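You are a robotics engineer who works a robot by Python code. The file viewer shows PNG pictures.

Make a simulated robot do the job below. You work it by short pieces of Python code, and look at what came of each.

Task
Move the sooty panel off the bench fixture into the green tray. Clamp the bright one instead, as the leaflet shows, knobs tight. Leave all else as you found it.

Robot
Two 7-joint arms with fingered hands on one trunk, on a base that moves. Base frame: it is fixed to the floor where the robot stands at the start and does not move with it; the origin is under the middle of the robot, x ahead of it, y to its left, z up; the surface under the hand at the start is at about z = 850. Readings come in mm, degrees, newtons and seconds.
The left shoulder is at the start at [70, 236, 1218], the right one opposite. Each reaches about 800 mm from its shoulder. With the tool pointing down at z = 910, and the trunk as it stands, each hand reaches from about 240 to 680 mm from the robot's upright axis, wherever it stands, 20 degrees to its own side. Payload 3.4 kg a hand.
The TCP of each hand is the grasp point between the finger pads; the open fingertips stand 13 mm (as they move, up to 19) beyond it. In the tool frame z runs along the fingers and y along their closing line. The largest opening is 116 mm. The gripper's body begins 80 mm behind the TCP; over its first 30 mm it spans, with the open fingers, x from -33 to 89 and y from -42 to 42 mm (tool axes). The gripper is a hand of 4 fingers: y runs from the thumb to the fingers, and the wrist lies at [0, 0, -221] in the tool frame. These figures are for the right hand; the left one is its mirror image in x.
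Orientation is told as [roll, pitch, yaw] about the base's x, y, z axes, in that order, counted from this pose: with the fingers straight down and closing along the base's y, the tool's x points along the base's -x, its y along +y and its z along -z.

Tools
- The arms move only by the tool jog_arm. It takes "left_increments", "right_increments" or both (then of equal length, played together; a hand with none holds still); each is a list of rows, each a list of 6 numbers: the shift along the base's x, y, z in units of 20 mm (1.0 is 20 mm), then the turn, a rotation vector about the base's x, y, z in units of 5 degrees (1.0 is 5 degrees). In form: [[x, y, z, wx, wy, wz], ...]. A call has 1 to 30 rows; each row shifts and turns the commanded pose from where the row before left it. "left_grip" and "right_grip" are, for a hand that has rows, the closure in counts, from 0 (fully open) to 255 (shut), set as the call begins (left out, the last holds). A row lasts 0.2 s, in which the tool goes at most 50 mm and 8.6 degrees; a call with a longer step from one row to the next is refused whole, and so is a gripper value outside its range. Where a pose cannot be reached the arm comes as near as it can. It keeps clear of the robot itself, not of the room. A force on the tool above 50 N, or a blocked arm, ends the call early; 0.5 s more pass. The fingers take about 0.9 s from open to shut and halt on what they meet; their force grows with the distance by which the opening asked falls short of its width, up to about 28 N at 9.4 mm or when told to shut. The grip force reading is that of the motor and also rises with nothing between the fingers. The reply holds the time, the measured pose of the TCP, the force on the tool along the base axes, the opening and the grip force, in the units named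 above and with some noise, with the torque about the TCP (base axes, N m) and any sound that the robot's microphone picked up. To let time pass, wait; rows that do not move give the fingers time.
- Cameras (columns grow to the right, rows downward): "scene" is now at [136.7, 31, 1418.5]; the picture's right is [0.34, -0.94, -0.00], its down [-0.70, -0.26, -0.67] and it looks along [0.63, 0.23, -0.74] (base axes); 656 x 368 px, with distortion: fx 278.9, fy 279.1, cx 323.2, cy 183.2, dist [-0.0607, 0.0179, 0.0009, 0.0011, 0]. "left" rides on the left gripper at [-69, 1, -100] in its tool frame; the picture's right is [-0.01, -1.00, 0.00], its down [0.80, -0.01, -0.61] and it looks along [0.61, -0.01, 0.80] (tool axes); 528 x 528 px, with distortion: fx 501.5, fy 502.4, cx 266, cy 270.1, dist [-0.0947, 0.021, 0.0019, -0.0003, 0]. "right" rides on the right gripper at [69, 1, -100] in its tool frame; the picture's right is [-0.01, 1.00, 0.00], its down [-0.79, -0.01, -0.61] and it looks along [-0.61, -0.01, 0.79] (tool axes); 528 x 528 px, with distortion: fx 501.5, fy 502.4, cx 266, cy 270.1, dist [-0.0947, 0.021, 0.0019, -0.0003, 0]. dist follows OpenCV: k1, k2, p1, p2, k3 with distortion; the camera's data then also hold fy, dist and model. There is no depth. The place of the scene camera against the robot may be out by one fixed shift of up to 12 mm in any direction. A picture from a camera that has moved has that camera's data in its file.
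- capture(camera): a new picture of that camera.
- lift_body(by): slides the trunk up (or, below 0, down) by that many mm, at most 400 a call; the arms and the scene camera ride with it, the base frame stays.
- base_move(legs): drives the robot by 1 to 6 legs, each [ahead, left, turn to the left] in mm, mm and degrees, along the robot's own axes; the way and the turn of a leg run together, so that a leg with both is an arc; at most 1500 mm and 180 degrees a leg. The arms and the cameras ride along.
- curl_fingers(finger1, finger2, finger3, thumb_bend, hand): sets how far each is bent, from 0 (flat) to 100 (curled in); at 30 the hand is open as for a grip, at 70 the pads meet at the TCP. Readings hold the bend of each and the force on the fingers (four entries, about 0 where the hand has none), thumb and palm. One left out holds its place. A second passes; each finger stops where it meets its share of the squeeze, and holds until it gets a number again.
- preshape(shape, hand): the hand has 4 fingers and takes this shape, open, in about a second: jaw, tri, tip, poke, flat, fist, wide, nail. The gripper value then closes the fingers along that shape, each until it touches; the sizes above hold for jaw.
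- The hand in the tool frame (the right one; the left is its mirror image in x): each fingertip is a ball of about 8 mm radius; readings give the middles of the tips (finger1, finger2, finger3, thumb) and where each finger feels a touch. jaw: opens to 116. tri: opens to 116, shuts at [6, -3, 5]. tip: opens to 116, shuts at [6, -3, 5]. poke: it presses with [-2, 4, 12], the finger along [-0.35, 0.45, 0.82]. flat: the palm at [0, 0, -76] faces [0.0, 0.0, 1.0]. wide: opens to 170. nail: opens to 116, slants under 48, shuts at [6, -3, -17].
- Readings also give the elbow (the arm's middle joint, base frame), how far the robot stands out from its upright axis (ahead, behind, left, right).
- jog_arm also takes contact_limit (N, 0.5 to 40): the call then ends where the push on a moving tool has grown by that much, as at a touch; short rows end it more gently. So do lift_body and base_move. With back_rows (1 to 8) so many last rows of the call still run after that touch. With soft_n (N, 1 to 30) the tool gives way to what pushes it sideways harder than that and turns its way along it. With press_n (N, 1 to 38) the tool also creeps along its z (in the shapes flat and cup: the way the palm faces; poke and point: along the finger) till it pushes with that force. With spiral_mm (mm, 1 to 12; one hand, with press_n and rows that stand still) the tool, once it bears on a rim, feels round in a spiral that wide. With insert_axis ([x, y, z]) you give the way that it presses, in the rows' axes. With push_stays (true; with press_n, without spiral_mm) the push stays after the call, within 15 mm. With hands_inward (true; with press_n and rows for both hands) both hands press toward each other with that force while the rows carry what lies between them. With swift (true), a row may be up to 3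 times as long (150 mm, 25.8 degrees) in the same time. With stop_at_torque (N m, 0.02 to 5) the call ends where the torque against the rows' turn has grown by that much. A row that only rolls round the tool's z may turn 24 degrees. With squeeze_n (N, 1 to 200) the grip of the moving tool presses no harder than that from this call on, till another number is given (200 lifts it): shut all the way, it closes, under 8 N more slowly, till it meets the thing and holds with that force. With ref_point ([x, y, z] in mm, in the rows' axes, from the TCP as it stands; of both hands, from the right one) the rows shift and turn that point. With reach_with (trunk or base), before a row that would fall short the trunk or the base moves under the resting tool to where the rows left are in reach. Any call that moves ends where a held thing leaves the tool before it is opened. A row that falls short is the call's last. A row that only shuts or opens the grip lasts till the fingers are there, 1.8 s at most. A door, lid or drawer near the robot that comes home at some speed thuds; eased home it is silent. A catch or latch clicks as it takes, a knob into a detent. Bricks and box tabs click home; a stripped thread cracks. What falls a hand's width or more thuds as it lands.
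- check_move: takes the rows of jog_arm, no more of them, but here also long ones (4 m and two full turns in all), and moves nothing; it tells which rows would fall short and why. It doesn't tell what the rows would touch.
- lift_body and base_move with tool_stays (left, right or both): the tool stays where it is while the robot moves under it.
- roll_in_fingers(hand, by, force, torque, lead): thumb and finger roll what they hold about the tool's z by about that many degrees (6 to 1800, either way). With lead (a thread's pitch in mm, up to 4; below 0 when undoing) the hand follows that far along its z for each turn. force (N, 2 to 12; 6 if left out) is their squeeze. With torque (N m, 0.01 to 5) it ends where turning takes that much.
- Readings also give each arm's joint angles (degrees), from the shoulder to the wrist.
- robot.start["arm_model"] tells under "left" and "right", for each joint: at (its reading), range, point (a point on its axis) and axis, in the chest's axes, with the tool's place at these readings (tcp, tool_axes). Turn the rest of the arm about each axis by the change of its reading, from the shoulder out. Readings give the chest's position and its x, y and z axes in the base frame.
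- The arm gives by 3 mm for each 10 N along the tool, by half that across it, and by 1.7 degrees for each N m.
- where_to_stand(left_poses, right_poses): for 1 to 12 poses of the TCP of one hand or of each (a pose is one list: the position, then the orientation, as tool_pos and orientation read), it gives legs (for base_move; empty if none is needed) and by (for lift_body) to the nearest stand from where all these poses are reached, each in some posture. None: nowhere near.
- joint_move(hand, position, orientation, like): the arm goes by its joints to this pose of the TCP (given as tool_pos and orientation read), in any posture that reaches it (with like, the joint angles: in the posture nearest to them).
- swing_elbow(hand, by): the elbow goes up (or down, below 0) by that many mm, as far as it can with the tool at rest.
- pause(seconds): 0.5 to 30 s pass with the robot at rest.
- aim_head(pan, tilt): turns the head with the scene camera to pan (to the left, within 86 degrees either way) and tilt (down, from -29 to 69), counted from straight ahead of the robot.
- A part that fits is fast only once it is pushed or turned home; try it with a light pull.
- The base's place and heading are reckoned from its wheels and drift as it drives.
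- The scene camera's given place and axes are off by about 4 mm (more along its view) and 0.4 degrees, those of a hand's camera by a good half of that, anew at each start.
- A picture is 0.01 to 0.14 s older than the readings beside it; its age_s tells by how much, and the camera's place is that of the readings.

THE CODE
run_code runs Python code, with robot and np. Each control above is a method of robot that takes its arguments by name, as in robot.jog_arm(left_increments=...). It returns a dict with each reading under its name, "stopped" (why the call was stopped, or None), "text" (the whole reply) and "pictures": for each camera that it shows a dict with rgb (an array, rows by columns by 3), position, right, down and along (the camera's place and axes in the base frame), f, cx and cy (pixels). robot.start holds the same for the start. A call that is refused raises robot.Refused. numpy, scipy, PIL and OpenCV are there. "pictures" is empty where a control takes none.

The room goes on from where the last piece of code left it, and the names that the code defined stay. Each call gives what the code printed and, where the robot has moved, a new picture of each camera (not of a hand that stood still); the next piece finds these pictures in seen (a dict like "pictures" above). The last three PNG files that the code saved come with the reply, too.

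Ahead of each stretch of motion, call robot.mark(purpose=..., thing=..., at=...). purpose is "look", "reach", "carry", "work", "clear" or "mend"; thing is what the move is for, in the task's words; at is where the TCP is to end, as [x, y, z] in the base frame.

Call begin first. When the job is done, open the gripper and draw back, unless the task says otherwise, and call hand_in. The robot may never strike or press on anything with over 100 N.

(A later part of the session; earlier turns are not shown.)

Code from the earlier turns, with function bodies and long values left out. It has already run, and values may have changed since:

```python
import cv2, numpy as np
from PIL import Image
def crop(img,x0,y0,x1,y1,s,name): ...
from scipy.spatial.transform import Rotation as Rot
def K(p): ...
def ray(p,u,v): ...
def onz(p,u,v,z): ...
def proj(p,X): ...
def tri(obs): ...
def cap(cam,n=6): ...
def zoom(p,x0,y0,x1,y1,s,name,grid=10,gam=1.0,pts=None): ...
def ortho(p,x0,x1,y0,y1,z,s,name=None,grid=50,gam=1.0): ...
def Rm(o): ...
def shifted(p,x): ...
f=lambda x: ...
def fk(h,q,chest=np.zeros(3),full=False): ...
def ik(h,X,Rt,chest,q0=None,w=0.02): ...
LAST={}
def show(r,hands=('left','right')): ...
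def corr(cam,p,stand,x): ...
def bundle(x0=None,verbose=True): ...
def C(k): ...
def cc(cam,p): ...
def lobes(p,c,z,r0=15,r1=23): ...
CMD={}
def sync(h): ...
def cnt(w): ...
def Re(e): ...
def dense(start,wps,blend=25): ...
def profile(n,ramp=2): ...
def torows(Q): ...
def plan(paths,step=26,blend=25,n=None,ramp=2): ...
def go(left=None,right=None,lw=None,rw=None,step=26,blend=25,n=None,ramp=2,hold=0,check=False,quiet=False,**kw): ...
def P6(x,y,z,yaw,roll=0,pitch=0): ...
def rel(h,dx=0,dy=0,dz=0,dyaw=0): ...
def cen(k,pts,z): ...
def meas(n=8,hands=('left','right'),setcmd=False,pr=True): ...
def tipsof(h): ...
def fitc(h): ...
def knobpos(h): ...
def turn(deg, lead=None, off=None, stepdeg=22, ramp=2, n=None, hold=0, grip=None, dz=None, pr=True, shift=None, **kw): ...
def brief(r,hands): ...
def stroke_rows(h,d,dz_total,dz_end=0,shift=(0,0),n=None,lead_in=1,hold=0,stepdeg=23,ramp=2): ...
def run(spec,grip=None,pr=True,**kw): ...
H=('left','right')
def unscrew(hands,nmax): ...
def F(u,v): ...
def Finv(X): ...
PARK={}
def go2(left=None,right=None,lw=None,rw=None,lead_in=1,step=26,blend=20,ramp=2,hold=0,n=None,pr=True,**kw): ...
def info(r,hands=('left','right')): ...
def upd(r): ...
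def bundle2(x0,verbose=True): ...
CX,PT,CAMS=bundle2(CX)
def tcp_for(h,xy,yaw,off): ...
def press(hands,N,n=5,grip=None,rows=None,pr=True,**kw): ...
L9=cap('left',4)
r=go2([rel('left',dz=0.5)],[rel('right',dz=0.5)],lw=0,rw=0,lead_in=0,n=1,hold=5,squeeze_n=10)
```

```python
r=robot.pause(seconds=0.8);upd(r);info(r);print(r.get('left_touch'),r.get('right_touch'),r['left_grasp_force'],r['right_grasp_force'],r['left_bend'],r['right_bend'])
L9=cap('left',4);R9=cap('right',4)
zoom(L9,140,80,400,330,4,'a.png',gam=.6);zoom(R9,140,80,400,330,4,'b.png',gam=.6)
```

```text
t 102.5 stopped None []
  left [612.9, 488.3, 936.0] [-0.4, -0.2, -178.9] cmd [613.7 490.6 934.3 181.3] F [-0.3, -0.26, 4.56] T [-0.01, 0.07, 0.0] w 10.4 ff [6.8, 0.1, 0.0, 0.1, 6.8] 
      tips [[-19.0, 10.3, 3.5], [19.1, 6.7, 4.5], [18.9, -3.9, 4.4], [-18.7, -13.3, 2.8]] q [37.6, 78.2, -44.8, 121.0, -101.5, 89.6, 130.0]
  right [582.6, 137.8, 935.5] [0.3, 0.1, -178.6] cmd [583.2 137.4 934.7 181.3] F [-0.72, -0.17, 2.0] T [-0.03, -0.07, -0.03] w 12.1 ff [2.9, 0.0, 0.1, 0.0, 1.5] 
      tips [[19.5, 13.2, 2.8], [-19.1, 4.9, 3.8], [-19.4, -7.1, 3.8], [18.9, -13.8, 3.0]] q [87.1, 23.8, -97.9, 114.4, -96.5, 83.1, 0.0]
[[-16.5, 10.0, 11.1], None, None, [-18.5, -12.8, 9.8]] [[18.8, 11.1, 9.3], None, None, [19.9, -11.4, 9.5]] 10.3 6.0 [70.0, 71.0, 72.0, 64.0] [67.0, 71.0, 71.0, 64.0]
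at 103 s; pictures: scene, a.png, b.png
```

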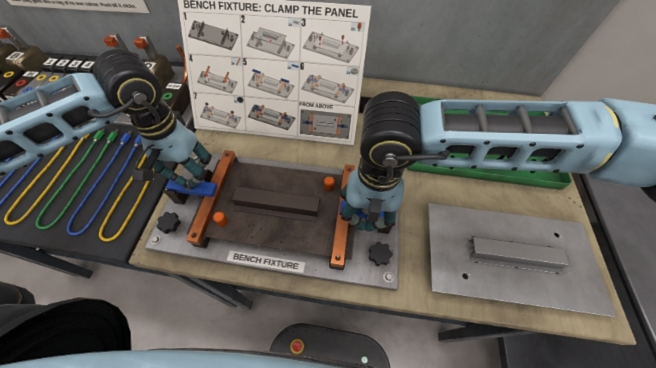

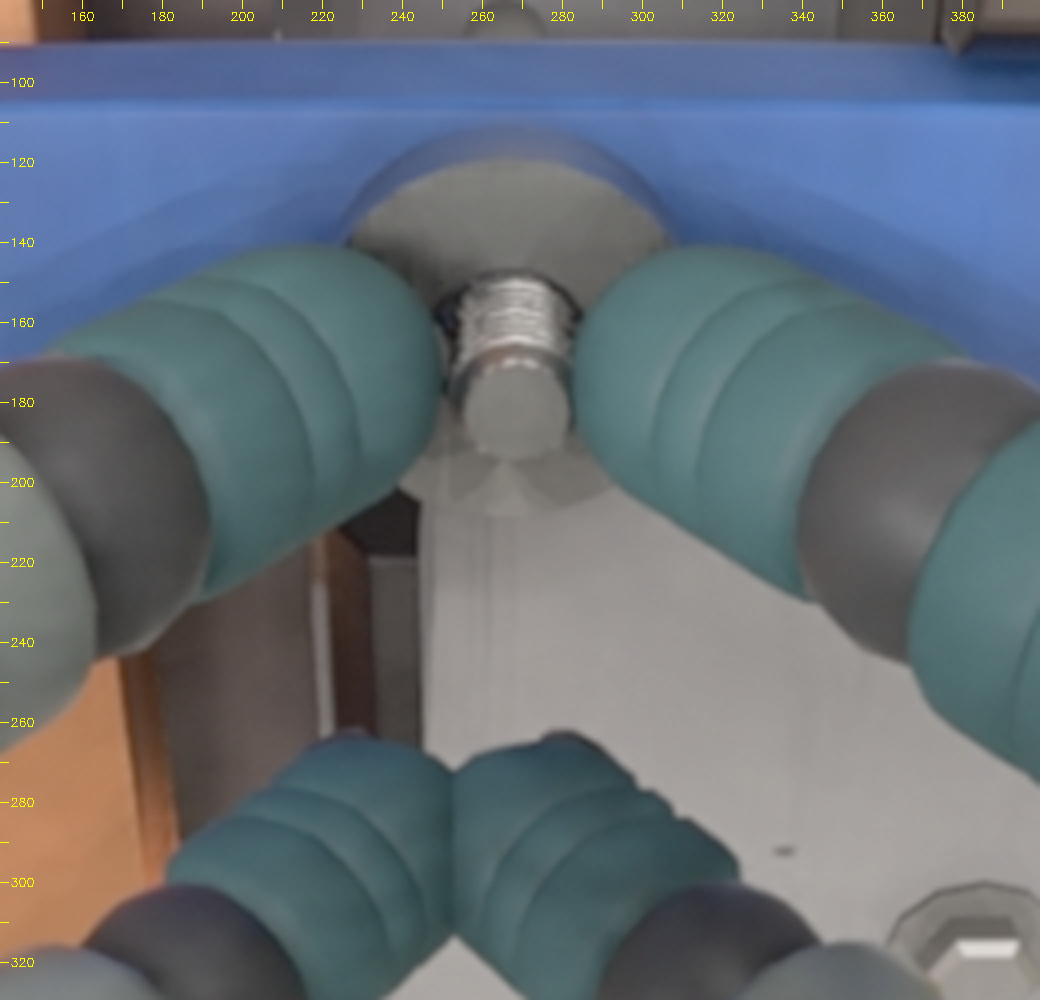

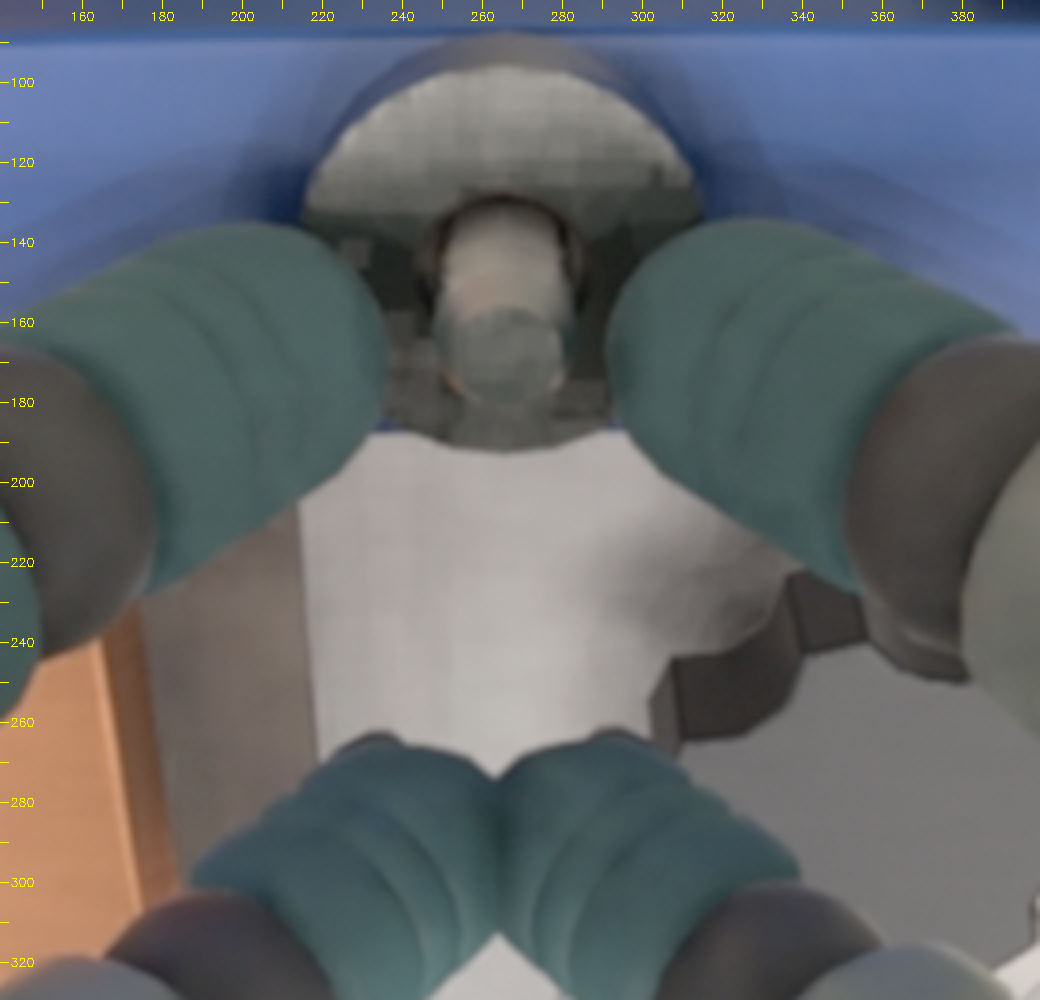

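```python
robot.mark(purpose='reach',thing='straps with their washers',at=[*F(0,173),921.5])
SG={'left':F(0,173.3),'right':F(-0.2,-173.3)};print(SG)
CMD['left'][:3]=[613.1,489.4,934.8];CMD['right'][:3]=[582.5,137.3,934.7]
r=go2([rel('left',dz=22),P6(*SG['left'],958,91.3)],[rel('right',dz=22),P6(*SG['right'],958,91.3)],lw=44,rw=44,lead_in=2,blend=8,pr=False)
for h in H:
    r=robot.preshape(shape='jaw',hand=h);upd(r)
info(r)
L11=cap('left',4);R11=cap('right',4)
```

```text
{'left': array([594.17756932, 486.75331181]), 'right': array([602.02248456, 140.24204604])}
t 109.6 stopped None []
  left [593.4, 486.8, 956.4] [0.0, 0.2, 91.3] cmd [594.2 486.8 958.   91.3] F [-0.4, -0.5, -0.7] T [-0.02, 0.02, 0.0] w 115.4 ff [0.0, 0.1, 0.0, 0.1, 0.1] 
      tips [[-19.2, 66.4, 5.1], [19.1, 65.5, 4.0], [19.5, -65.6, 5.4], [-19.2, -66.1, 3.7]] q [37.8, 83.9, -43.2, 126.6, -96.9, 88.5, 41.8]
  right [601.2, 139.7, 957.6] [0.3, 0.4, 91.5] cmd [602.  140.2 958.   91.3] F [-0.2, 0.4, 0.2] T [0.0, -0.01, 0.0] w 114.8 ff [0.1, 0.0, 0.0, 0.0, 0.0] 
      tips [[18.8, 65.0, 5.2], [-18.7, 64.2, 5.0], [-19.5, -64.6, 4.4], [19.1, -65.0, 5.1]] q [86.3, 23.2, -92.9, 110.5, -94.5, 87.4, 86.1]
at 110 s; pictures: scene, right, left
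```

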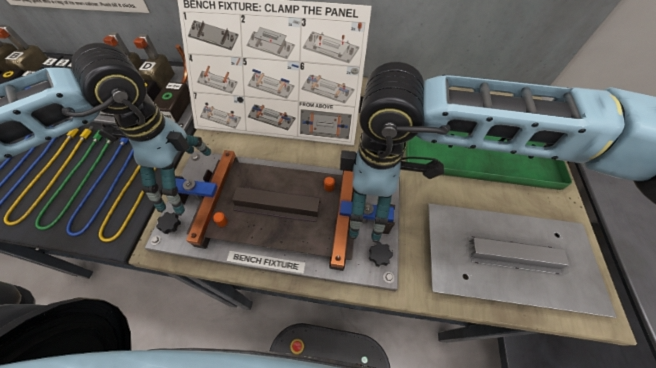

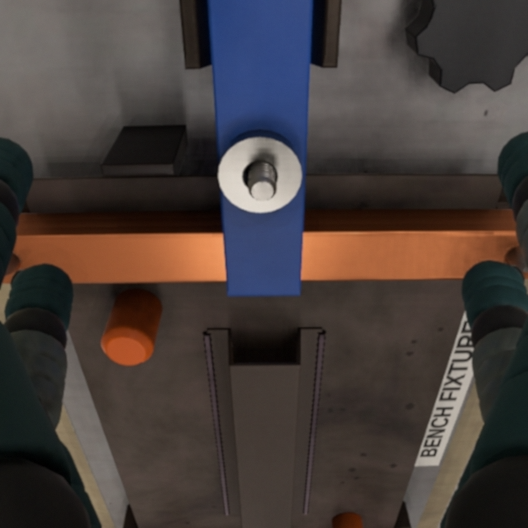

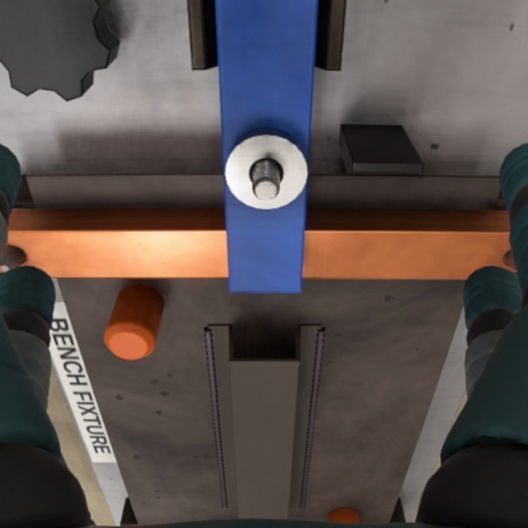

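```python
def touch(r):
    for h in H:
        if h+'_touch' in r: print('   touch',h,r[h+'_touch'])
r=go2([P6(*SG['left'],921.8,91.3)],[P6(*SG['right'],921.5,91.3)],lw=38,rw=38,lead_in=2,step=9,ramp=2)
L12=cap('left',4);R12=cap('right',4)
r=go2([CMD['left']],[CMD['right']],lw=0,rw=0,lead_in=0,n=1,hold=4,squeeze_n=14);touch(r)
L13=cap('left',4);R13=cap('right',4)
SGRIP={h:CMD[h].copy() for h in H}
```

```text
t 113.0 stopped None []
  left [594.0, 487.9, 921.4] [0.1, 0.2, 91.3] cmd [594.2 486.8 921.8  91.3] F [-0.2, 1.2, 0.0] T [-0.02, 0.0, 0.02] w 36.4 ff [0.0, 0.1, 0.0, 0.0, 0.0] 
      tips [[-18.4, 27.1, 4.8], [18.7, 27.4, 4.7], [19.4, -26.5, 4.6], [-18.4, -27.4, 4.3]] q [34.4, 82.5, -46.1, 124.8, -101.6, 84.1, 41.5]
  right [601.4, 140.4, 921.4] [0.3, 0.4, 91.5] cmd [602.  140.2 921.5  91.3] F [-1.4, 0.2, -0.9] T [0.0, -0.01, -0.01] w 36.2 ff [0.0, 0.1, 0.1, 0.0, 0.0] 
      tips [[18.9, 26.8, 5.3], [-18.4, 26.7, 5.2], [-19.7, -26.6, 4.3], [18.7, -26.2, 5.3]] q [83.9, 22.8, -97.1, 109.2, -98.3, 83.3, 85.9]
t 114.9 stopped None []
  left [594.3, 487.9, 920.9] [0.1, 0.3, 91.3] cmd [594.2 486.8 921.8  91.3] F [0.02, 0.03, 0.2] T [-0.02, -0.03, 0.0] w 22.1 ff [13.8, 13.1, 12.9, 0.0, 14.2] 
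      tips [[-19.4, 17.5, 5.0], [19.0, 18.1, 4.9], [19.3, -17.6, 4.3], [-18.5, -18.4, 4.0]] q [34.3, 82.5, -46.1, 124.8, -101.6, 83.9, 41.5]
  right [601.8, 140.4, 920.9] [0.5, 0.4, 91.6] cmd [602.  140.2 921.5  91.3] F [0.41, 0.13, 0.16] T [-0.02, -0.04, 0.05] w 21.2 ff [13.1, 12.6, 12.2, 0.0, 14.6] 
      tips [[18.3, 17.7, 4.8], [-19.3, 18.0, 4.5], [-18.0, -18.4, 3.9], [19.2, -17.6, 4.1]] q [83.9, 22.8, -97.1, 109.3, -98.3, 83.3, 85.9]
   touch left [[-19.4, 13.1, 5.1], [18.7, 12.9, 5.2], [19.3, -13.4, 4.3], [-19.4, -12.8, 4.3]]
   touch right [[18.9, 12.9, 4.8], [-19.3, 12.7, 4.8], [-19.2, -13.6, 4.4], [18.7, -12.2, 3.8]]
at 115 s; pictures: scene, right, left
```

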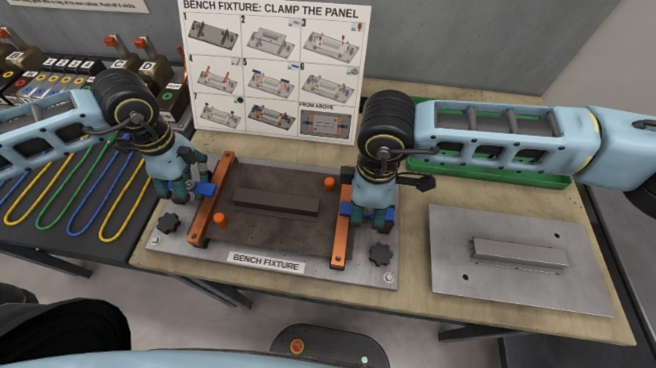

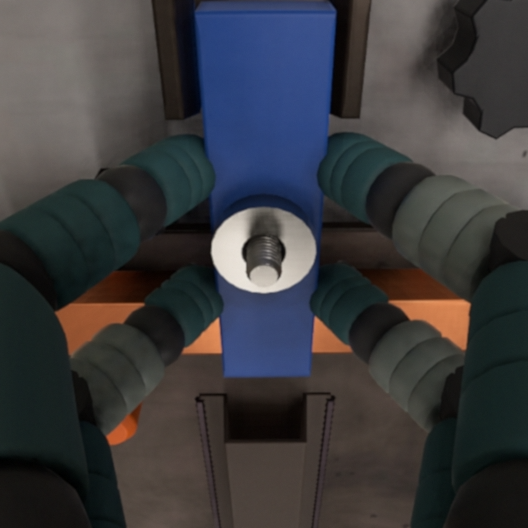

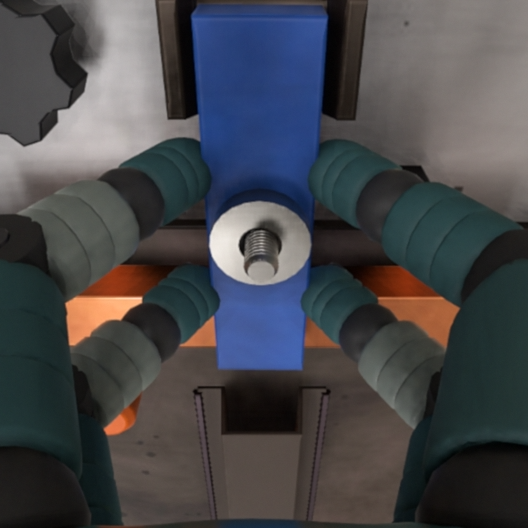

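```python
SP={'left':np.array([760,500.]),'right':np.array([776,120.])}
go([rel('left',dz=40),P6(*SP['left'],960,91.3),P6(*SP['left'],866,91.3)],[rel('right',dz=40),P6(*SP['right'],960,91.3),P6(*SP['right'],866,91.3)],check=True)
robot.mark(purpose='carry',thing='straps with their washers',at=[*SP['left'],865])
r=go2([rel('left',dz=38)],[rel('right',dz=38)],lead_in=0,step=7,ramp=2,hold=0,contact_limit=10);touch(r)
L14=cap('left',4);R14=cap('right',4)
```

```text
14 rows; every row is in reach
left fingertips at the last pose, as now bent (base frame): [[741.0, 519.0, 860.0], [742.0, 481.0, 860.0], [778.0, 482.0, 861.0], [777.0, 520.0, 861.0]]
right fingertips at the last pose, as now bent (base frame): [[759.0, 101.0, 860.0], [758.0, 139.0, 860.0], [795.0, 140.0, 861.0], [795.0, 102.0, 861.0]]
t 117.2 stopped None []
  left [594.2, 487.5, 958.9] [0.0, 0.2, 91.3] cmd [594.2 486.8 959.8  91.3] F [0.4, 0.5, -2.9] T [-0.02, 0.01, 0.02] w 22.1 ff [13.9, 13.1, 12.7, 0.0, 14.1] 
      tips [[-19.4, 17.5, 5.0], [19.0, 18.1, 4.9], [19.3, -17.6, 4.3], [-18.5, -18.4, 4.0]] q [37.6, 84.1, -42.7, 126.5, -96.7, 88.6, 41.6]
  right [603.4, 140.8, 958.5] [0.5, 0.4, 91.5] cmd [602.  140.2 959.5  91.3] F [-0.1, -0.6, -2.7] T [0.0, 0.03, -0.01] w 20.6 ff [13.5, 12.7, 12.6, 0.0, 13.7] 
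      tips [[18.3, 17.7, 4.8], [-19.3, 18.0, 4.5], [-18.0, -18.4, 3.9], [18.1, -17.9, 5.0]] q [87.0, 23.1, -93.5, 110.3, -94.0, 86.9, 86.1]
   touch left [[-18.7, 13.0, 4.6], [19.6, 13.4, 5.4], [19.1, -13.6, 3.6], [-18.9, -12.4, 4.2]]
   touch right [[18.9, 12.2, 5.1], [-18.9, 12.9, 5.4], [-19.2, -13.0, 3.4], [18.9, -13.3, 4.9]]
at 117 s; pictures: scene, right, left
```

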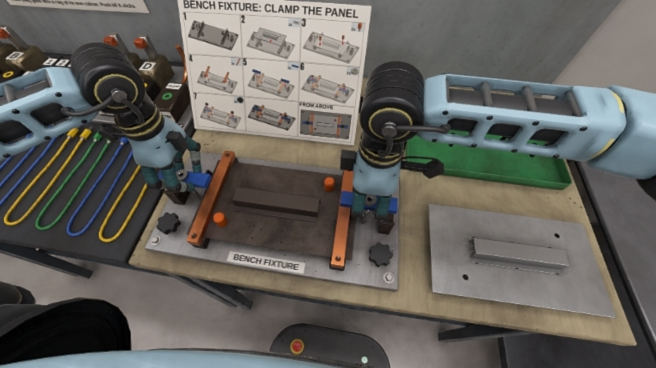

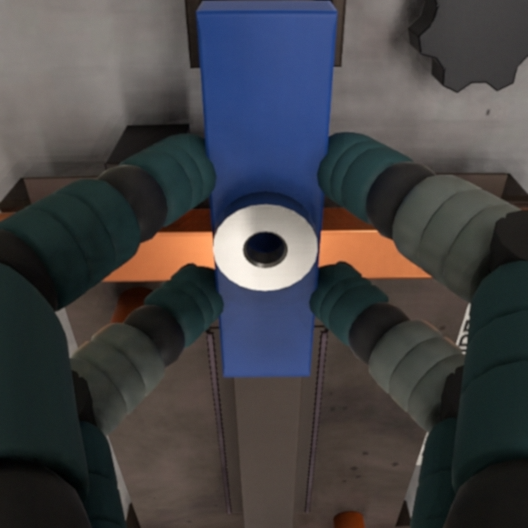

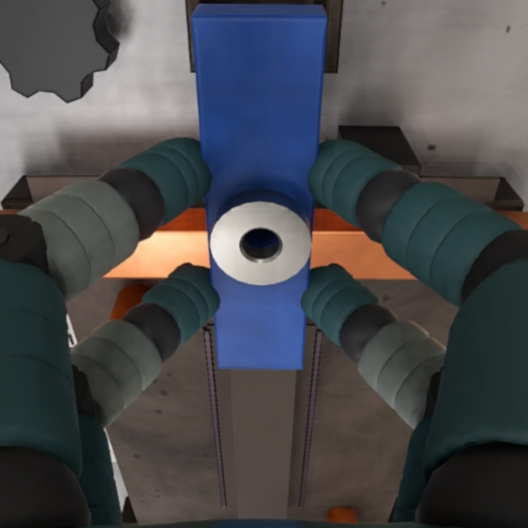

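```python
r=go2([P6(*SP['left'],955,91.3),P6(*SP['left'],869,91.3)],[P6(*SP['right'],955,91.3),P6(*SP['right'],869,91.3)],lead_in=0,step=24,blend=40,ramp=3)
r=press(H,3,6,rows=[[0,0,-.1,0,0,0],[0,0,-.07,0,0,0]]);touch(r)
L15=cap('left',4);R15=cap('right',4)
```

```text
t 120.4 stopped None []
  left [757.9, 501.6, 867.2] [0.0, -0.1, 91.3] cmd [760.  500.  869.   91.3] F [0.1, -0.3, -2.3] T [-0.05, -0.03, 0.0] w 21.6 ff [13.7, 12.7, 12.6, 0.0, 13.7] 
      tips [[-19.4, 17.5, 5.0], [19.0, 18.1, 4.9], [19.3, -17.6, 4.3], [-18.5, -18.4, 4.0]] q [50.2, 47.9, -51.6, 77.3, -116.5, 90.2, 21.6]
  right [775.6, 120.2, 867.0] [0.1, 0.4, 91.1] cmd [776.  120.  869.   91.3] F [0.8, 0.0, -2.4] T [-0.01, 0.03, 0.05] w 20.5 ff [13.4, 12.7, 12.5, 0.0, 13.7] 
      tips [[18.3, 17.7, 4.8], [-19.3, 18.0, 4.5], [-18.0, -18.4, 3.9], [18.1, -17.9, 5.0]] q [78.5, 8.7, -95.7, 58.8, -96.3, 78.0, 50.4]
t 122.2 stopped None []
  left [758.4, 501.6, 863.1] [0.1, -0.2, 91.3] cmd [760.  500.  863.1  91.3] F [-0.07, 0.47, 1.15] T [0.05, 0.03, 0.03] w 22.0 ff [17.2, 14.0, 14.8, 0.1, 14.6] 
      tips [[-18.8, 16.6, 4.9], [18.0, 17.5, 4.0], [19.3, -17.6, 4.3], [-18.3, -18.9, 4.1]] q [50.1, 47.6, -51.9, 76.6, -116.7, 89.8, 21.3]
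  right [775.8, 120.0, 863.6] [0.0, 0.4, 91.1] cmd [776.  120.  863.6  91.3] F [0.37, -0.22, 1.45] T [0.02, -0.04, 0.01] w 20.9 ff [13.6, 13.9, 13.7, 0.0, 15.5] 
      tips [[18.3, 17.7, 4.8], [-19.0, 17.9, 3.9], [-18.0, -18.4, 3.9], [18.1, -17.9, 5.0]] q [78.1, 8.5, -95.9, 58.4, -96.6, 77.4, 50.4]
   touch left [[-17.9, 13.2, 6.6], [18.9, 12.8, 4.4], [18.7, -14.0, 4.3], [-19.6, -14.0, 3.5]]
   touch right [[19.1, 13.2, 5.8], [-19.4, 12.5, 4.0], [-19.3, -13.9, 5.1], [17.8, -14.2, 6.2]]
at 122 s; pictures: scene, right, left
```

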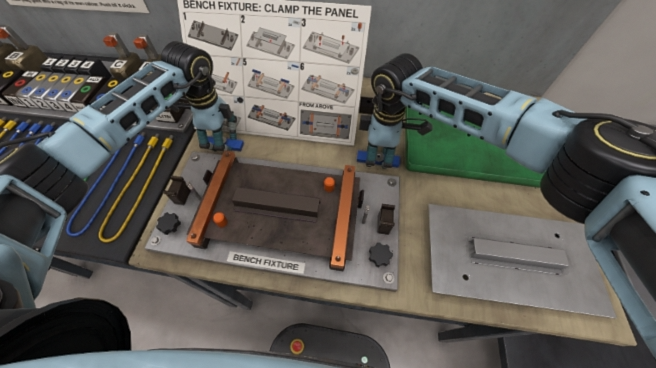

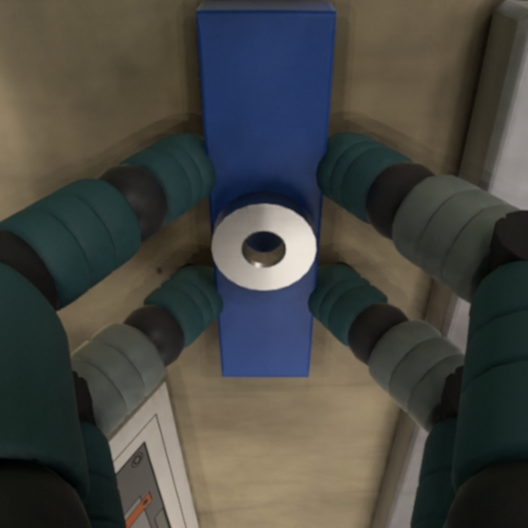

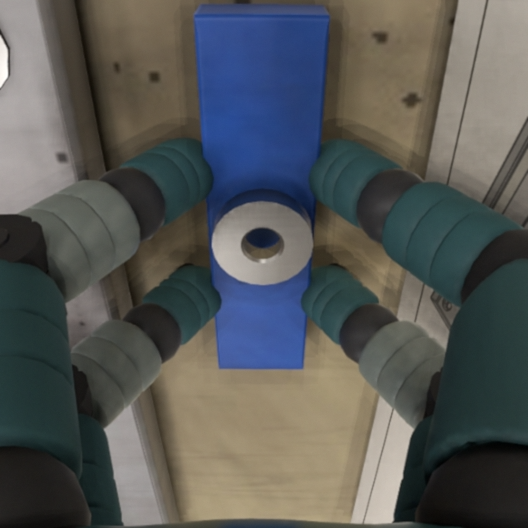

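```python
for h in H: PARK['strap_'+h]=CMD[h].copy()
PARK['strap_left'][:2]=[758.3,501.6]
CMD['left'][:2]=[758.8,501.2]
BG={'left':F(0,134.3),'right':F(0,-134.1)};print(BG)
robot.mark(purpose='reach',thing='bars',at=[*BG['left'],905.5])
pl=[rel('left',dz=40),P6(745,495,962,100),P6(*BG['left'],962,181.3),P6(*BG['left'],935,181.3)]
pr=[rel('right',dz=40),P6(760,126,962,100),P6(*BG['right'],962,181.3),P6(*BG['right'],935,181.3)]
r=go2(pl,pr,lw=36,rw=36,lead_in=2,blend=25)
L16=cap('left',4);R16=cap('right',4);S16=cap('scene',4)
```

```text
{'left': array([595.08279031, 447.76381867]), 'right': array([601.31256754, 179.43612745])}
t 127.1 stopped None []
  left [594.3, 448.7, 934.6] [-0.2, -0.2, -178.7] cmd [595.1 447.8 935.  181.3] F [0.2, 0.2, -0.4] T [0.0, 0.05, 0.0] w 35.9 ff [0.1, 0.0, 0.0, 0.0, 0.0] 
      tips [[-19.0, 25.5, 5.1], [19.5, 26.1, 5.0], [18.6, -26.1, 4.8], [-18.3, -25.2, 5.4]] q [30.0, 72.7, -37.3, 127.8, -105.7, 94.5, 137.9]
  right [599.9, 179.3, 934.4] [0.3, 0.2, -178.8] cmd [601.3 179.4 935.  181.3] F [0.3, 0.6, -0.3] T [-0.02, 0.0, 0.01] w 35.4 ff [0.0, 0.1, 0.0, 0.1, 0.0] 
      tips [[18.6, 25.7, 5.0], [-19.0, 26.0, 4.2], [-18.7, -25.8, 4.9], [19.6, -26.0, 4.7]] q [85.1, 14.7, -95.9, 103.9, -96.7, 84.5, -1.3]
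at 127 s; pictures: scene, right, left
```

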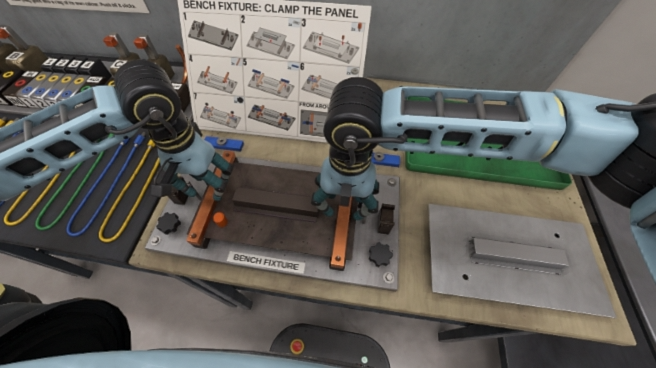

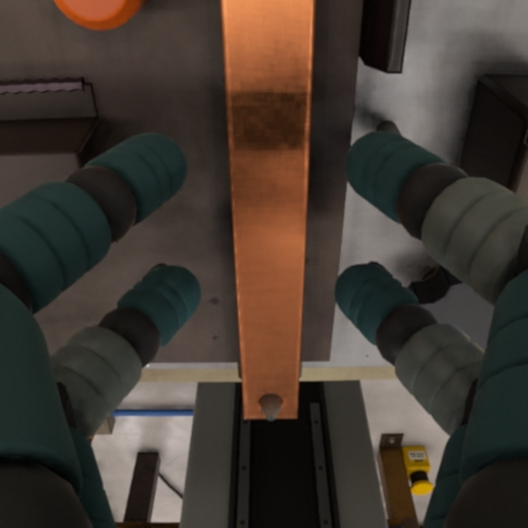

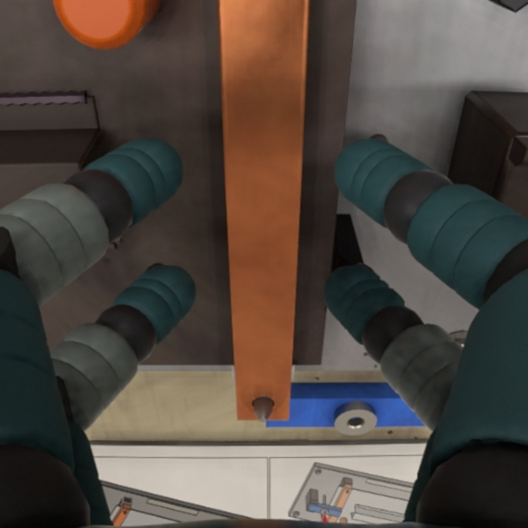

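```python
r=go2([P6(*BG['left'],906.5,181.3)],[P6(*(BG['right']+[0.6,0]),906.5,181.3)],lead_in=0,step=10,ramp=2)
L17=cap('left',4);R17=cap('right',4)
r=go2([CMD['left']],[CMD['right']],lw=0,rw=0,lead_in=0,n=1,hold=3,squeeze_n=20);touch(r)
L18=cap('left',4);R18=cap('right',4)
BGRIP={h:CMD[h].copy() for h in H}
robot.mark(purpose='carry',thing='bars',at=[762,335,865])
r=go2([rel('left',dz=34)],[rel('right',dz=34)],lead_in=0,step=8,ramp=2,contact_limit=16);touch(r)
L19=cap('left',4);R19=cap('right',4)
```

```text
t 128.3 stopped None []
  left [594.8, 446.7, 906.9] [-0.2, 0.0, -179.0] cmd [595.1 447.8 906.5 181.3] F [-1.0, -0.4, -1.1] T [0.03, -0.01, 0.01] w 35.9 ff [0.0, 0.0, 0.0, 0.0, 0.0] 
      tips [[-19.0, 25.5, 5.1], [19.5, 26.1, 5.0], [18.6, -26.1, 4.8], [-18.3, -25.2, 5.4]] q [27.3, 71.5, -39.7, 126.1, -109.9, 91.1, 137.4]
  right [599.4, 179.4, 905.2] [0.3, 0.2, -178.7] cmd [601.9 179.4 906.5 181.3] F [-0.1, -0.5, 1.8] T [0.04, 0.01, -0.01] w 35.4 ff [0.0, 0.0, 0.8, 0.0, 0.6] 
      tips [[18.6, 25.7, 5.0], [-19.0, 26.0, 4.2], [-18.7, -25.8, 4.9], [19.6, -26.0, 4.7]] q [82.6, 14.4, -98.4, 102.5, -99.7, 81.8, -1.7]
t 129.9 stopped None []
  left [595.0, 449.3, 905.1] [-0.2, 0.0, -179.0] cmd [595.1 447.8 906.5 181.3] F [-0.03, 0.38, 0.0] T [-0.02, -0.06, -0.01] w 19.2 ff [17.3, 17.3, 17.8, 0.1, 18.1] 
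      tips [[-19.0, 14.8, 4.2], [19.0, 14.9, 4.0], [19.3, -16.8, 4.3], [-18.7, -17.3, 4.6]] q [27.2, 71.6, -39.8, 126.2, -110.0, 91.0, 137.4]
  right [599.4, 179.8, 904.9] [0.3, 0.2, -178.7] cmd [601.9 179.4 906.5 181.3] F [-0.19, 0.34, 1.33] T [0.01, 0.01, -0.03] w 17.5 ff [18.8, 18.0, 18.7, 0.1, 18.6] 
      tips [[19.1, 16.3, 4.2], [-18.2, 17.3, 4.3], [-19.0, -14.5, 3.8], [18.5, -14.5, 3.8]] q [82.6, 14.4, -98.4, 102.5, -99.7, 81.8, -1.7]
   touch left [[-18.2, 10.1, 3.9], [19.3, 10.0, 4.5], [20.0, -11.8, 3.8], [-18.4, -12.7, 4.4]]
   touch right [[19.3, 11.9, 4.9], [-18.9, 11.9, 5.2], [-19.2, -11.0, 4.6], [18.4, -10.1, 3.5]]
t 132.0 stopped None []
  left [594.4, 446.6, 939.6] [-0.2, -0.1, -179.0] cmd [595.1 447.8 940.5 181.3] F [-0.3, 0.0, -6.7] T [0.02, -0.01, -0.01] w 19.3 ff [17.6, 17.4, 17.0, 0.0, 17.7] 
      tips [[-19.0, 14.8, 4.2], [19.0, 14.9, 4.0], [19.3, -16.8, 4.3], [-18.7, -17.3, 4.6]] q [30.5, 72.5, -36.9, 128.0, -105.2, 95.4, 138.2]
  right [603.0, 181.3, 939.6] [0.3, 0.1, -178.7] cmd [601.9 179.4 940.5 181.3] F [0.1, -0.3, -6.5] T [0.0, 0.05, 0.0] w 17.5 ff [18.1, 17.6, 17.4, 0.0, 18.3] 
      tips [[19.1, 16.3, 4.2], [-18.2, 17.3, 4.3], [-19.0, -14.5, 3.8], [18.2, -15.4, 3.1]] q [85.6, 14.7, -95.2, 103.9, -96.1, 85.1, -1.5]
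   touch left [[-18.3, 10.0, 4.1], [18.6, 9.6, 4.3], [18.8, -11.9, 3.3], [-18.0, -11.4, 4.1]]
   touch right [[19.1, 11.7, 4.1], [-19.1, 11.8, 4.2], [-18.9, -11.1, 3.9], [17.3, -10.0, 3.7]]
at 132 s; pictures: scene, right, left
```

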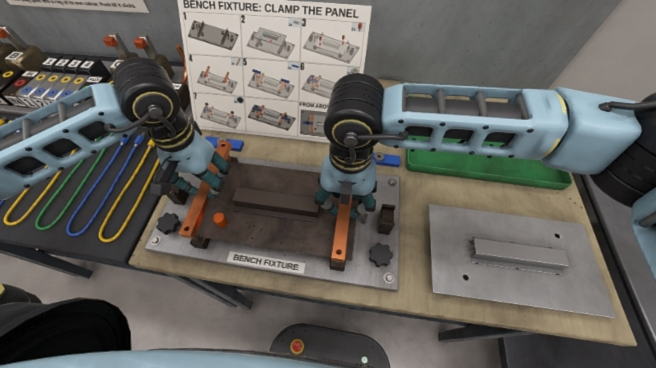

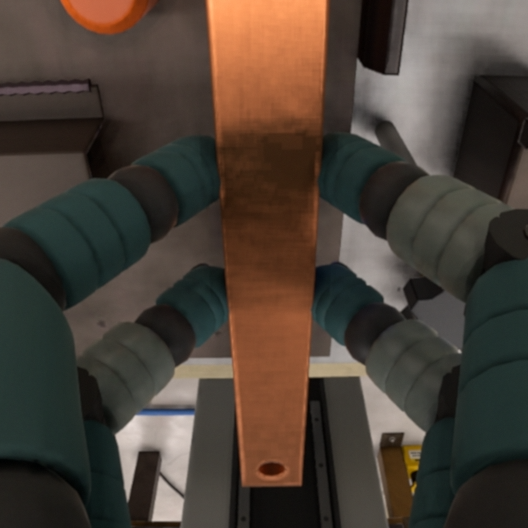

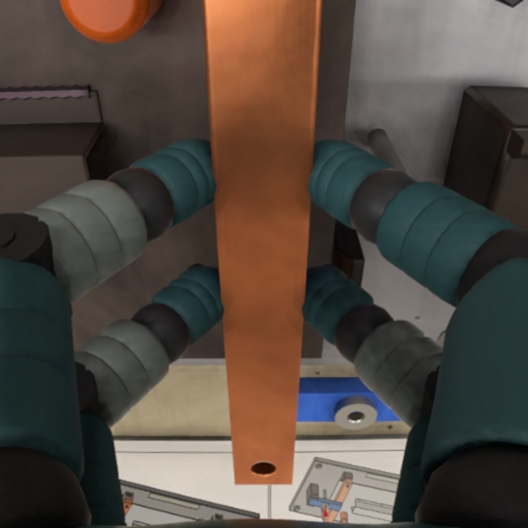

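```python
BP={'left':np.array([764,325.]),'right':np.array([716,-110.])}
pl=[rel('left',dz=28),P6(690,350,968,91.3),P6(*BP['left'],935,91.3),P6(*BP['left'],870,91.3)]
pr=[rel('right',dz=28),P6(700,-60,968,91.3),P6(*BP['right'],945,91.3),P6(*BP['right'],870,91.3)]
go(pl,pr,check=True)
r=go2(pl,pr,lead_in=0,blend=30,ramp=3,step=28)
r=press(H,3,6,rows=[[0,0,-.1,0,0,0],[0,0,-.08,0,0,0],[0,0,-.05,0,0,0]]);touch(r)
```

```text
19 rows; every row is in reach
left fingertips at the last pose, as now bent (base frame): [[748.0, 343.0, 866.0], [749.0, 305.0, 866.0], [781.0, 306.0, 866.0], [780.0, 344.0, 866.0]]
right fingertips at the last pose, as now bent (base frame): [[701.0, -128.0, 866.0], [699.0, -90.0, 866.0], [731.0, -89.0, 866.0], [732.0, -126.0, 866.0]]
t 137.1 stopped None []
  left [762.9, 324.6, 869.9] [-0.2, -0.2, 91.5] cmd [764.  325.  870.   91.3] F [-1.1, -0.5, -6.9] T [0.0, 0.02, 0.02] w 19.5 ff [17.8, 17.3, 17.1, 0.0, 18.0] 
      tips [[-19.0, 14.8, 4.2], [19.0, 14.9, 4.0], [19.3, -16.8, 4.3], [-18.7, -17.3, 4.6]] q [59.1, 30.6, -65.6, 79.3, -117.7, 91.7, 43.8]
  right [716.8, -108.5, 870.0] [0.3, 0.3, 91.4] cmd [ 716.  -110.   870.    91.3] F [-0.4, 0.3, -5.5] T [0.02, 0.0, 0.01] w 17.9 ff [18.8, 17.6, 18.5, 0.1, 18.0] 
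      tips [[19.4, 17.0, 3.1], [-18.9, 16.4, 4.4], [-19.0, -14.5, 3.8], [18.9, -15.1, 4.4]] q [78.3, 53.9, -95.9, 94.8, -98.6, 75.6, 41.2]
t 139.1 stopped None []
  left [761.8, 323.8, 864.0] [-0.2, -0.2, 91.5] cmd [764.  325.  864.   91.3] F [0.03, -0.28, -2.54] T [-0.07, 0.04, -0.02] w 19.5 ff [17.9, 18.0, 17.5, 0.0, 17.9] 
      tips [[-19.0, 14.8, 4.2], [19.0, 14.9, 4.0], [19.3, -16.8, 4.3], [-18.7, -17.3, 4.6]] q [58.7, 30.3, -65.9, 78.4, -117.9, 90.9, 43.4]
  right [715.5, -109.1, 863.3] [0.3, 0.3, 91.5] cmd [ 716.  -110.   863.3   91.3] F [0.93, -0.25, -2.46] T [-0.03, 0.02, 0.01] w 17.9 ff [19.2, 18.1, 18.6, 0.0, 18.5] 
      tips [[19.4, 17.0, 3.1], [-18.9, 16.4, 4.4], [-19.0, -14.5, 3.8], [18.9, -15.1, 4.4]] q [77.7, 53.4, -96.1, 94.1, -98.9, 74.9, 41.1]
   touch left [[-19.2, 9.7, 4.3], [18.9, 9.8, 4.4], [18.4, -12.0, 3.9], [-18.5, -11.9, 3.5]]
   touch right [[18.8, 11.8, 3.8], [-18.9, 10.8, 3.9], [-19.7, -11.4, 4.0], [19.2, -10.6, 4.1]]
at 139 s; pictures: scene, right, left
```

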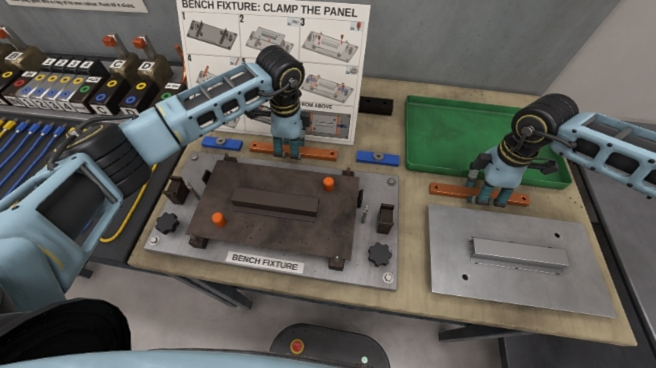

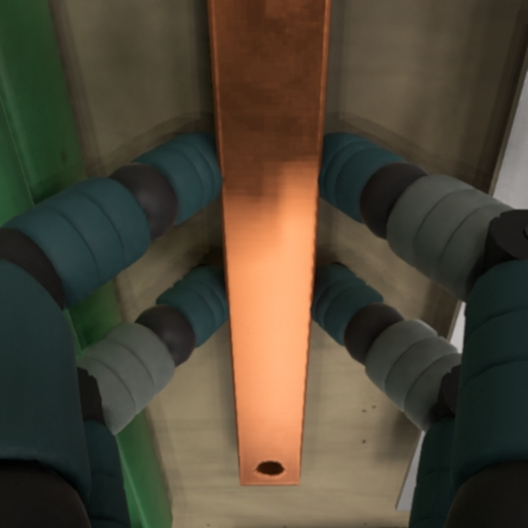

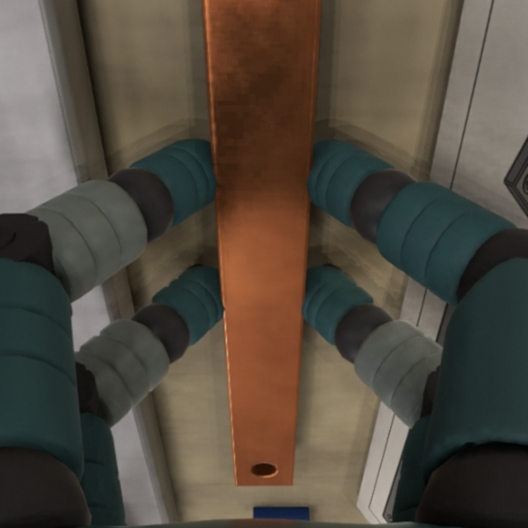

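```python
L20=cap('left',4);R20=cap('right',4);S20=cap('scene',6)
def patch(p,c,z,half=14,s=12,gam=.6): return ortho(p,c[0]-half,c[0]+half,c[1]-half,c[1]+half,z,s,grid=2,gam=gam)[:2*half*s-2,:2*half*s-2]
def patch0(p,c,z,half=14,s=12,gam=.6):
    o=ortho(p,c[0]-half,c[0]+half,c[1]-half,c[1]+half,z,s,grid=0,gam=gam)[:2*half*s-2,:2*half*s-2].copy()
    for d in (-5,0,5):
        k=int((half+d)*s);cv2.line(o,(k,0),(k,12),(255,255,0),1);cv2.line(o,(0,k),(12,k),(255,255,0),1)
    cv2.circle(o,(half*s,half*s),5*s,(0,255,0),1)
    return o
p20=cc('right',R20);hb=onz(p20,270,468,865.5)
p15=cc('right',R15);hw=onz(p15,264,248,867.5)
row=[patch0(CAMS['R0'],PT['bh_nl'],871.6),patch0(CAMS['R1'],PT['st_h2'],874,gam=.4),patch0(p20,hb,865.5),patch0(p15,hw,867.5)]
Image.fromarray(np.hstack(row)).save('a.png');print(hb,hw)
zoom(S20,150,130,420,300,5,'b.png',gam=.7)
ch=np.array(LAST['chest position']);print(ch)
for t in (30,35,40,45):
  for yaw in (197,):
    Rt=(Rot.from_rotvec(np.radians(-t)*np.array([-np.sin(np.radians(17)),np.cos(np.radians(17)),0]))).as_matrix()@Rm([0,0,yaw])
    for n,X in (('stand',[951,115,893]),('stand hi',[951,115,925]),('pin',[655,217,908]),('pin hi',[655,217,960])):
        print(t,n,*ik('right',np.array(X)-Rt@np.array([-19,0,5]),Rt,ch,q0=LAST['right_joint angles']))
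```

```text
[713.19927885 -14.38930245 865.5       ] [776.49248442 119.32690154 867.5       ]
[ 231.9  154.1 1215.5]
30 stand [ 78. -10. -92.  11. -96.  46. -83.] 13.3
30 stand hi [ 81. -11. -91.  12. -96.  50. -83.] 8.9
30 pin [  83.   11. -102.  106. -131.   75.   -3.] 0.0
30 pin hi [  89.   12.  -98.  109. -124.   79.   -5.] 0.0
35 stand [ 77. -10. -92.  12. -98.  43. -82.] 1.5
35 stand hi [  80.   -3.  -92.   25. -102.   47.  -74.] 0.1
35 pin [  83.   12. -105.  110. -138.   76.    2.] 0.0
35 pin hi [  89.   13. -100.  113. -130.   79.   -0.] 0.0
40 stand [  77.    2.  -95.   35. -110.   39.  -63.] 0.0
40 stand hi [  80.    5.  -94.   41. -111.   43.  -61.] 0.0
40 pin [  83.   12. -107.  112. -145.   77.    6.] 0.0
40 pin hi [  89.   13. -102.  116. -137.   80.    4.] 0.0
45 stand [  76.    7.  -97.   45. -121.   35.  -51.] 0.0
45 stand hi [  79.   10.  -95.   50. -120.   39.  -51.] 0.0
45 pin [  83.   12. -110.  114. -152.   78.   11.] 0.0
45 pin hi [  89.   13. -104.  118. -144.   81.    8.] 0.0
at 139 s; pictures: a.png, b.png
```

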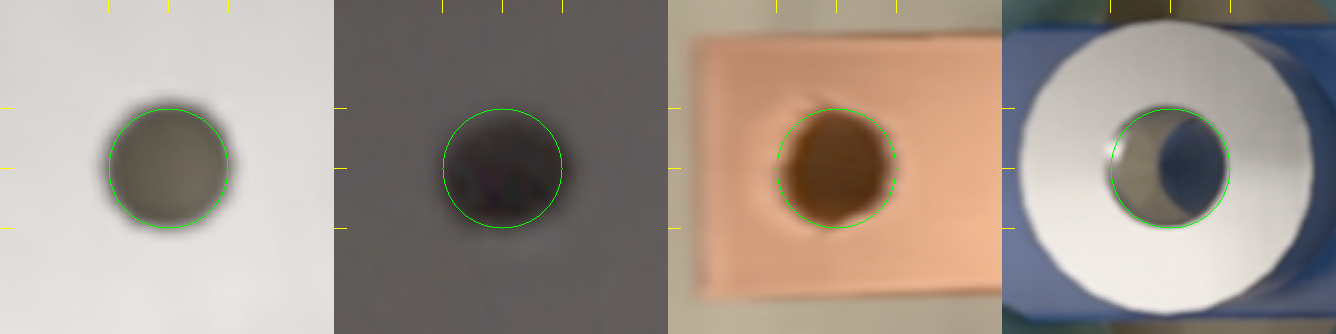

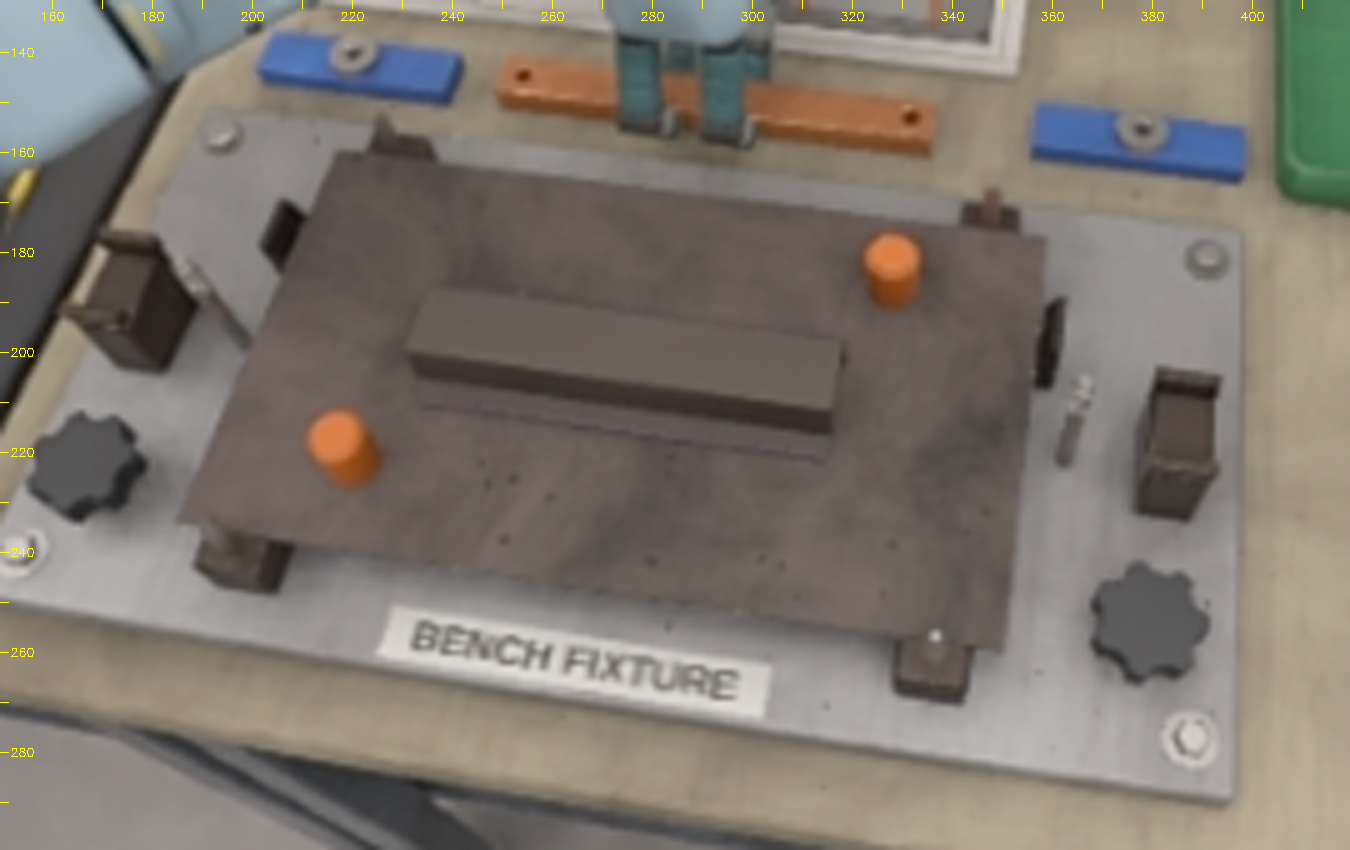

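```python
for h in H: PARK['bar_'+h]=CMD[h].copy()
POFF={'left':np.array([-19.0,0]),'right':np.array([19.0,0])}
PIN={'left':F(-54.7,97.9),'right':F(54.7,-97.9)};print(PIN)
PG={h:tcp_for(h,PIN[h],91.3,POFF[h]) for h in H};print(PG)
pl=[rel('left',dz=50),P6(720,335,955,91.3),P6(*PG['left'],955,91.3),P6(*PG['left'],938,91.3)]
pr=[rel('right',dz=50),P6(705,-70,965,91.3),P6(*PG['right'],965,91.3),P6(*PG['right'],938,91.3)]
go(pl,pr,check=True)
print(ik('left',np.r_[PG['left'],912],Rm([0,0,91.3]),ch,LAST['left_joint angles']),ik('left',np.r_[PG['left'],955],Rm([0,0,91.3]),ch,LAST['left_joint angles']))
```

```text
{'left': array([541.24239977, 410.10399462]), 'right': array([655.15760023, 216.89600538])}
{'left': array([541.67345911, 391.10888504]), 'right': array([654.72654089, 235.89111496])}
19 rows; every row is in reach
left fingertips at the last pose, as now bent (base frame): [[525.0, 408.0, 933.0], [526.0, 370.0, 933.0], [558.0, 371.0, 934.0], [557.0, 409.0, 934.0]]
right fingertips at the last pose, as now bent (base frame): [[639.0, 218.0, 934.0], [639.0, 256.0, 934.0], [670.0, 256.0, 934.0], [671.0, 218.0, 934.0]]
(array([  50.,   75.,  -68.,  139., -109.,   86.,   64.]), np.float64(0.0)) (array([  54.,   76.,  -63.,  141., -101.,   91.,   64.]), np.float64(0.0))
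at 139 s; pictures: scene
```

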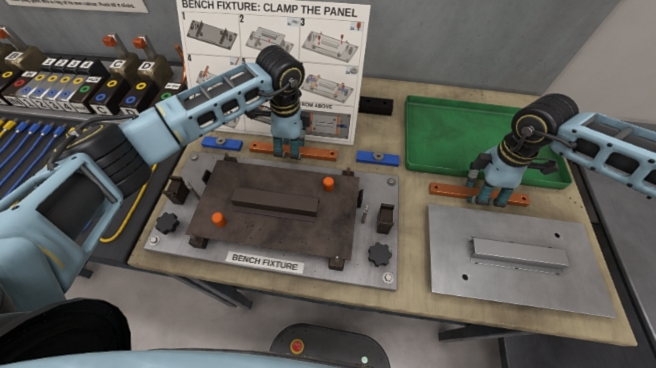

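```python
robot.mark(purpose='reach',thing='locating pins',at=[*PG['left'],912])
r=go2(pl,pr,lw=32,rw=32,lead_in=2,blend=30,step=30)
L21=cap('left',4);R21=cap('right',4)
a=patch0(cc('left',L21),PIN['left'],917,gam=.8);b=patch0(cc('right',R21),PIN['right'],917,gam=.8)
Image.fromarray(np.hstack([a,b])).save('a.png')
```

```text
t 144.8 stopped None []
  left [541.0, 390.1, 938.6] [-0.3, -0.1, 91.5] cmd [541.7 391.1 938.   91.3] F [-0.1, -0.4, -0.2] T [0.0, 0.01, 0.01] w 34.6 ff [0.0, 0.1, 0.1, 0.0, 0.0] 
      tips [[-19.1, 25.1, 3.9], [19.8, 24.0, 3.3], [19.0, -24.7, 5.1], [-18.5, -24.6, 3.6]] q [44.2, 73.2, -56.2, 141.1, -106.2, 92.7, 65.0]
  right [655.4, 235.7, 937.8] [0.2, 0.0, 91.3] cmd [654.7 235.9 938.   91.3] F [0.0, 0.4, 0.9] T [0.0, 0.03, 0.0] w 32.3 ff [0.1, 0.0, 0.0, 0.1, 0.1] 
      tips [[19.7, 24.2, 4.9], [-19.1, 24.3, 3.2], [-19.3, -24.2, 5.3], [17.3, -24.3, 4.9]] q [83.5, 1.4, -92.6, 80.3, -96.0, 86.2, 78.1]
at 145 s; pictures: scene, right, left, a.png
```

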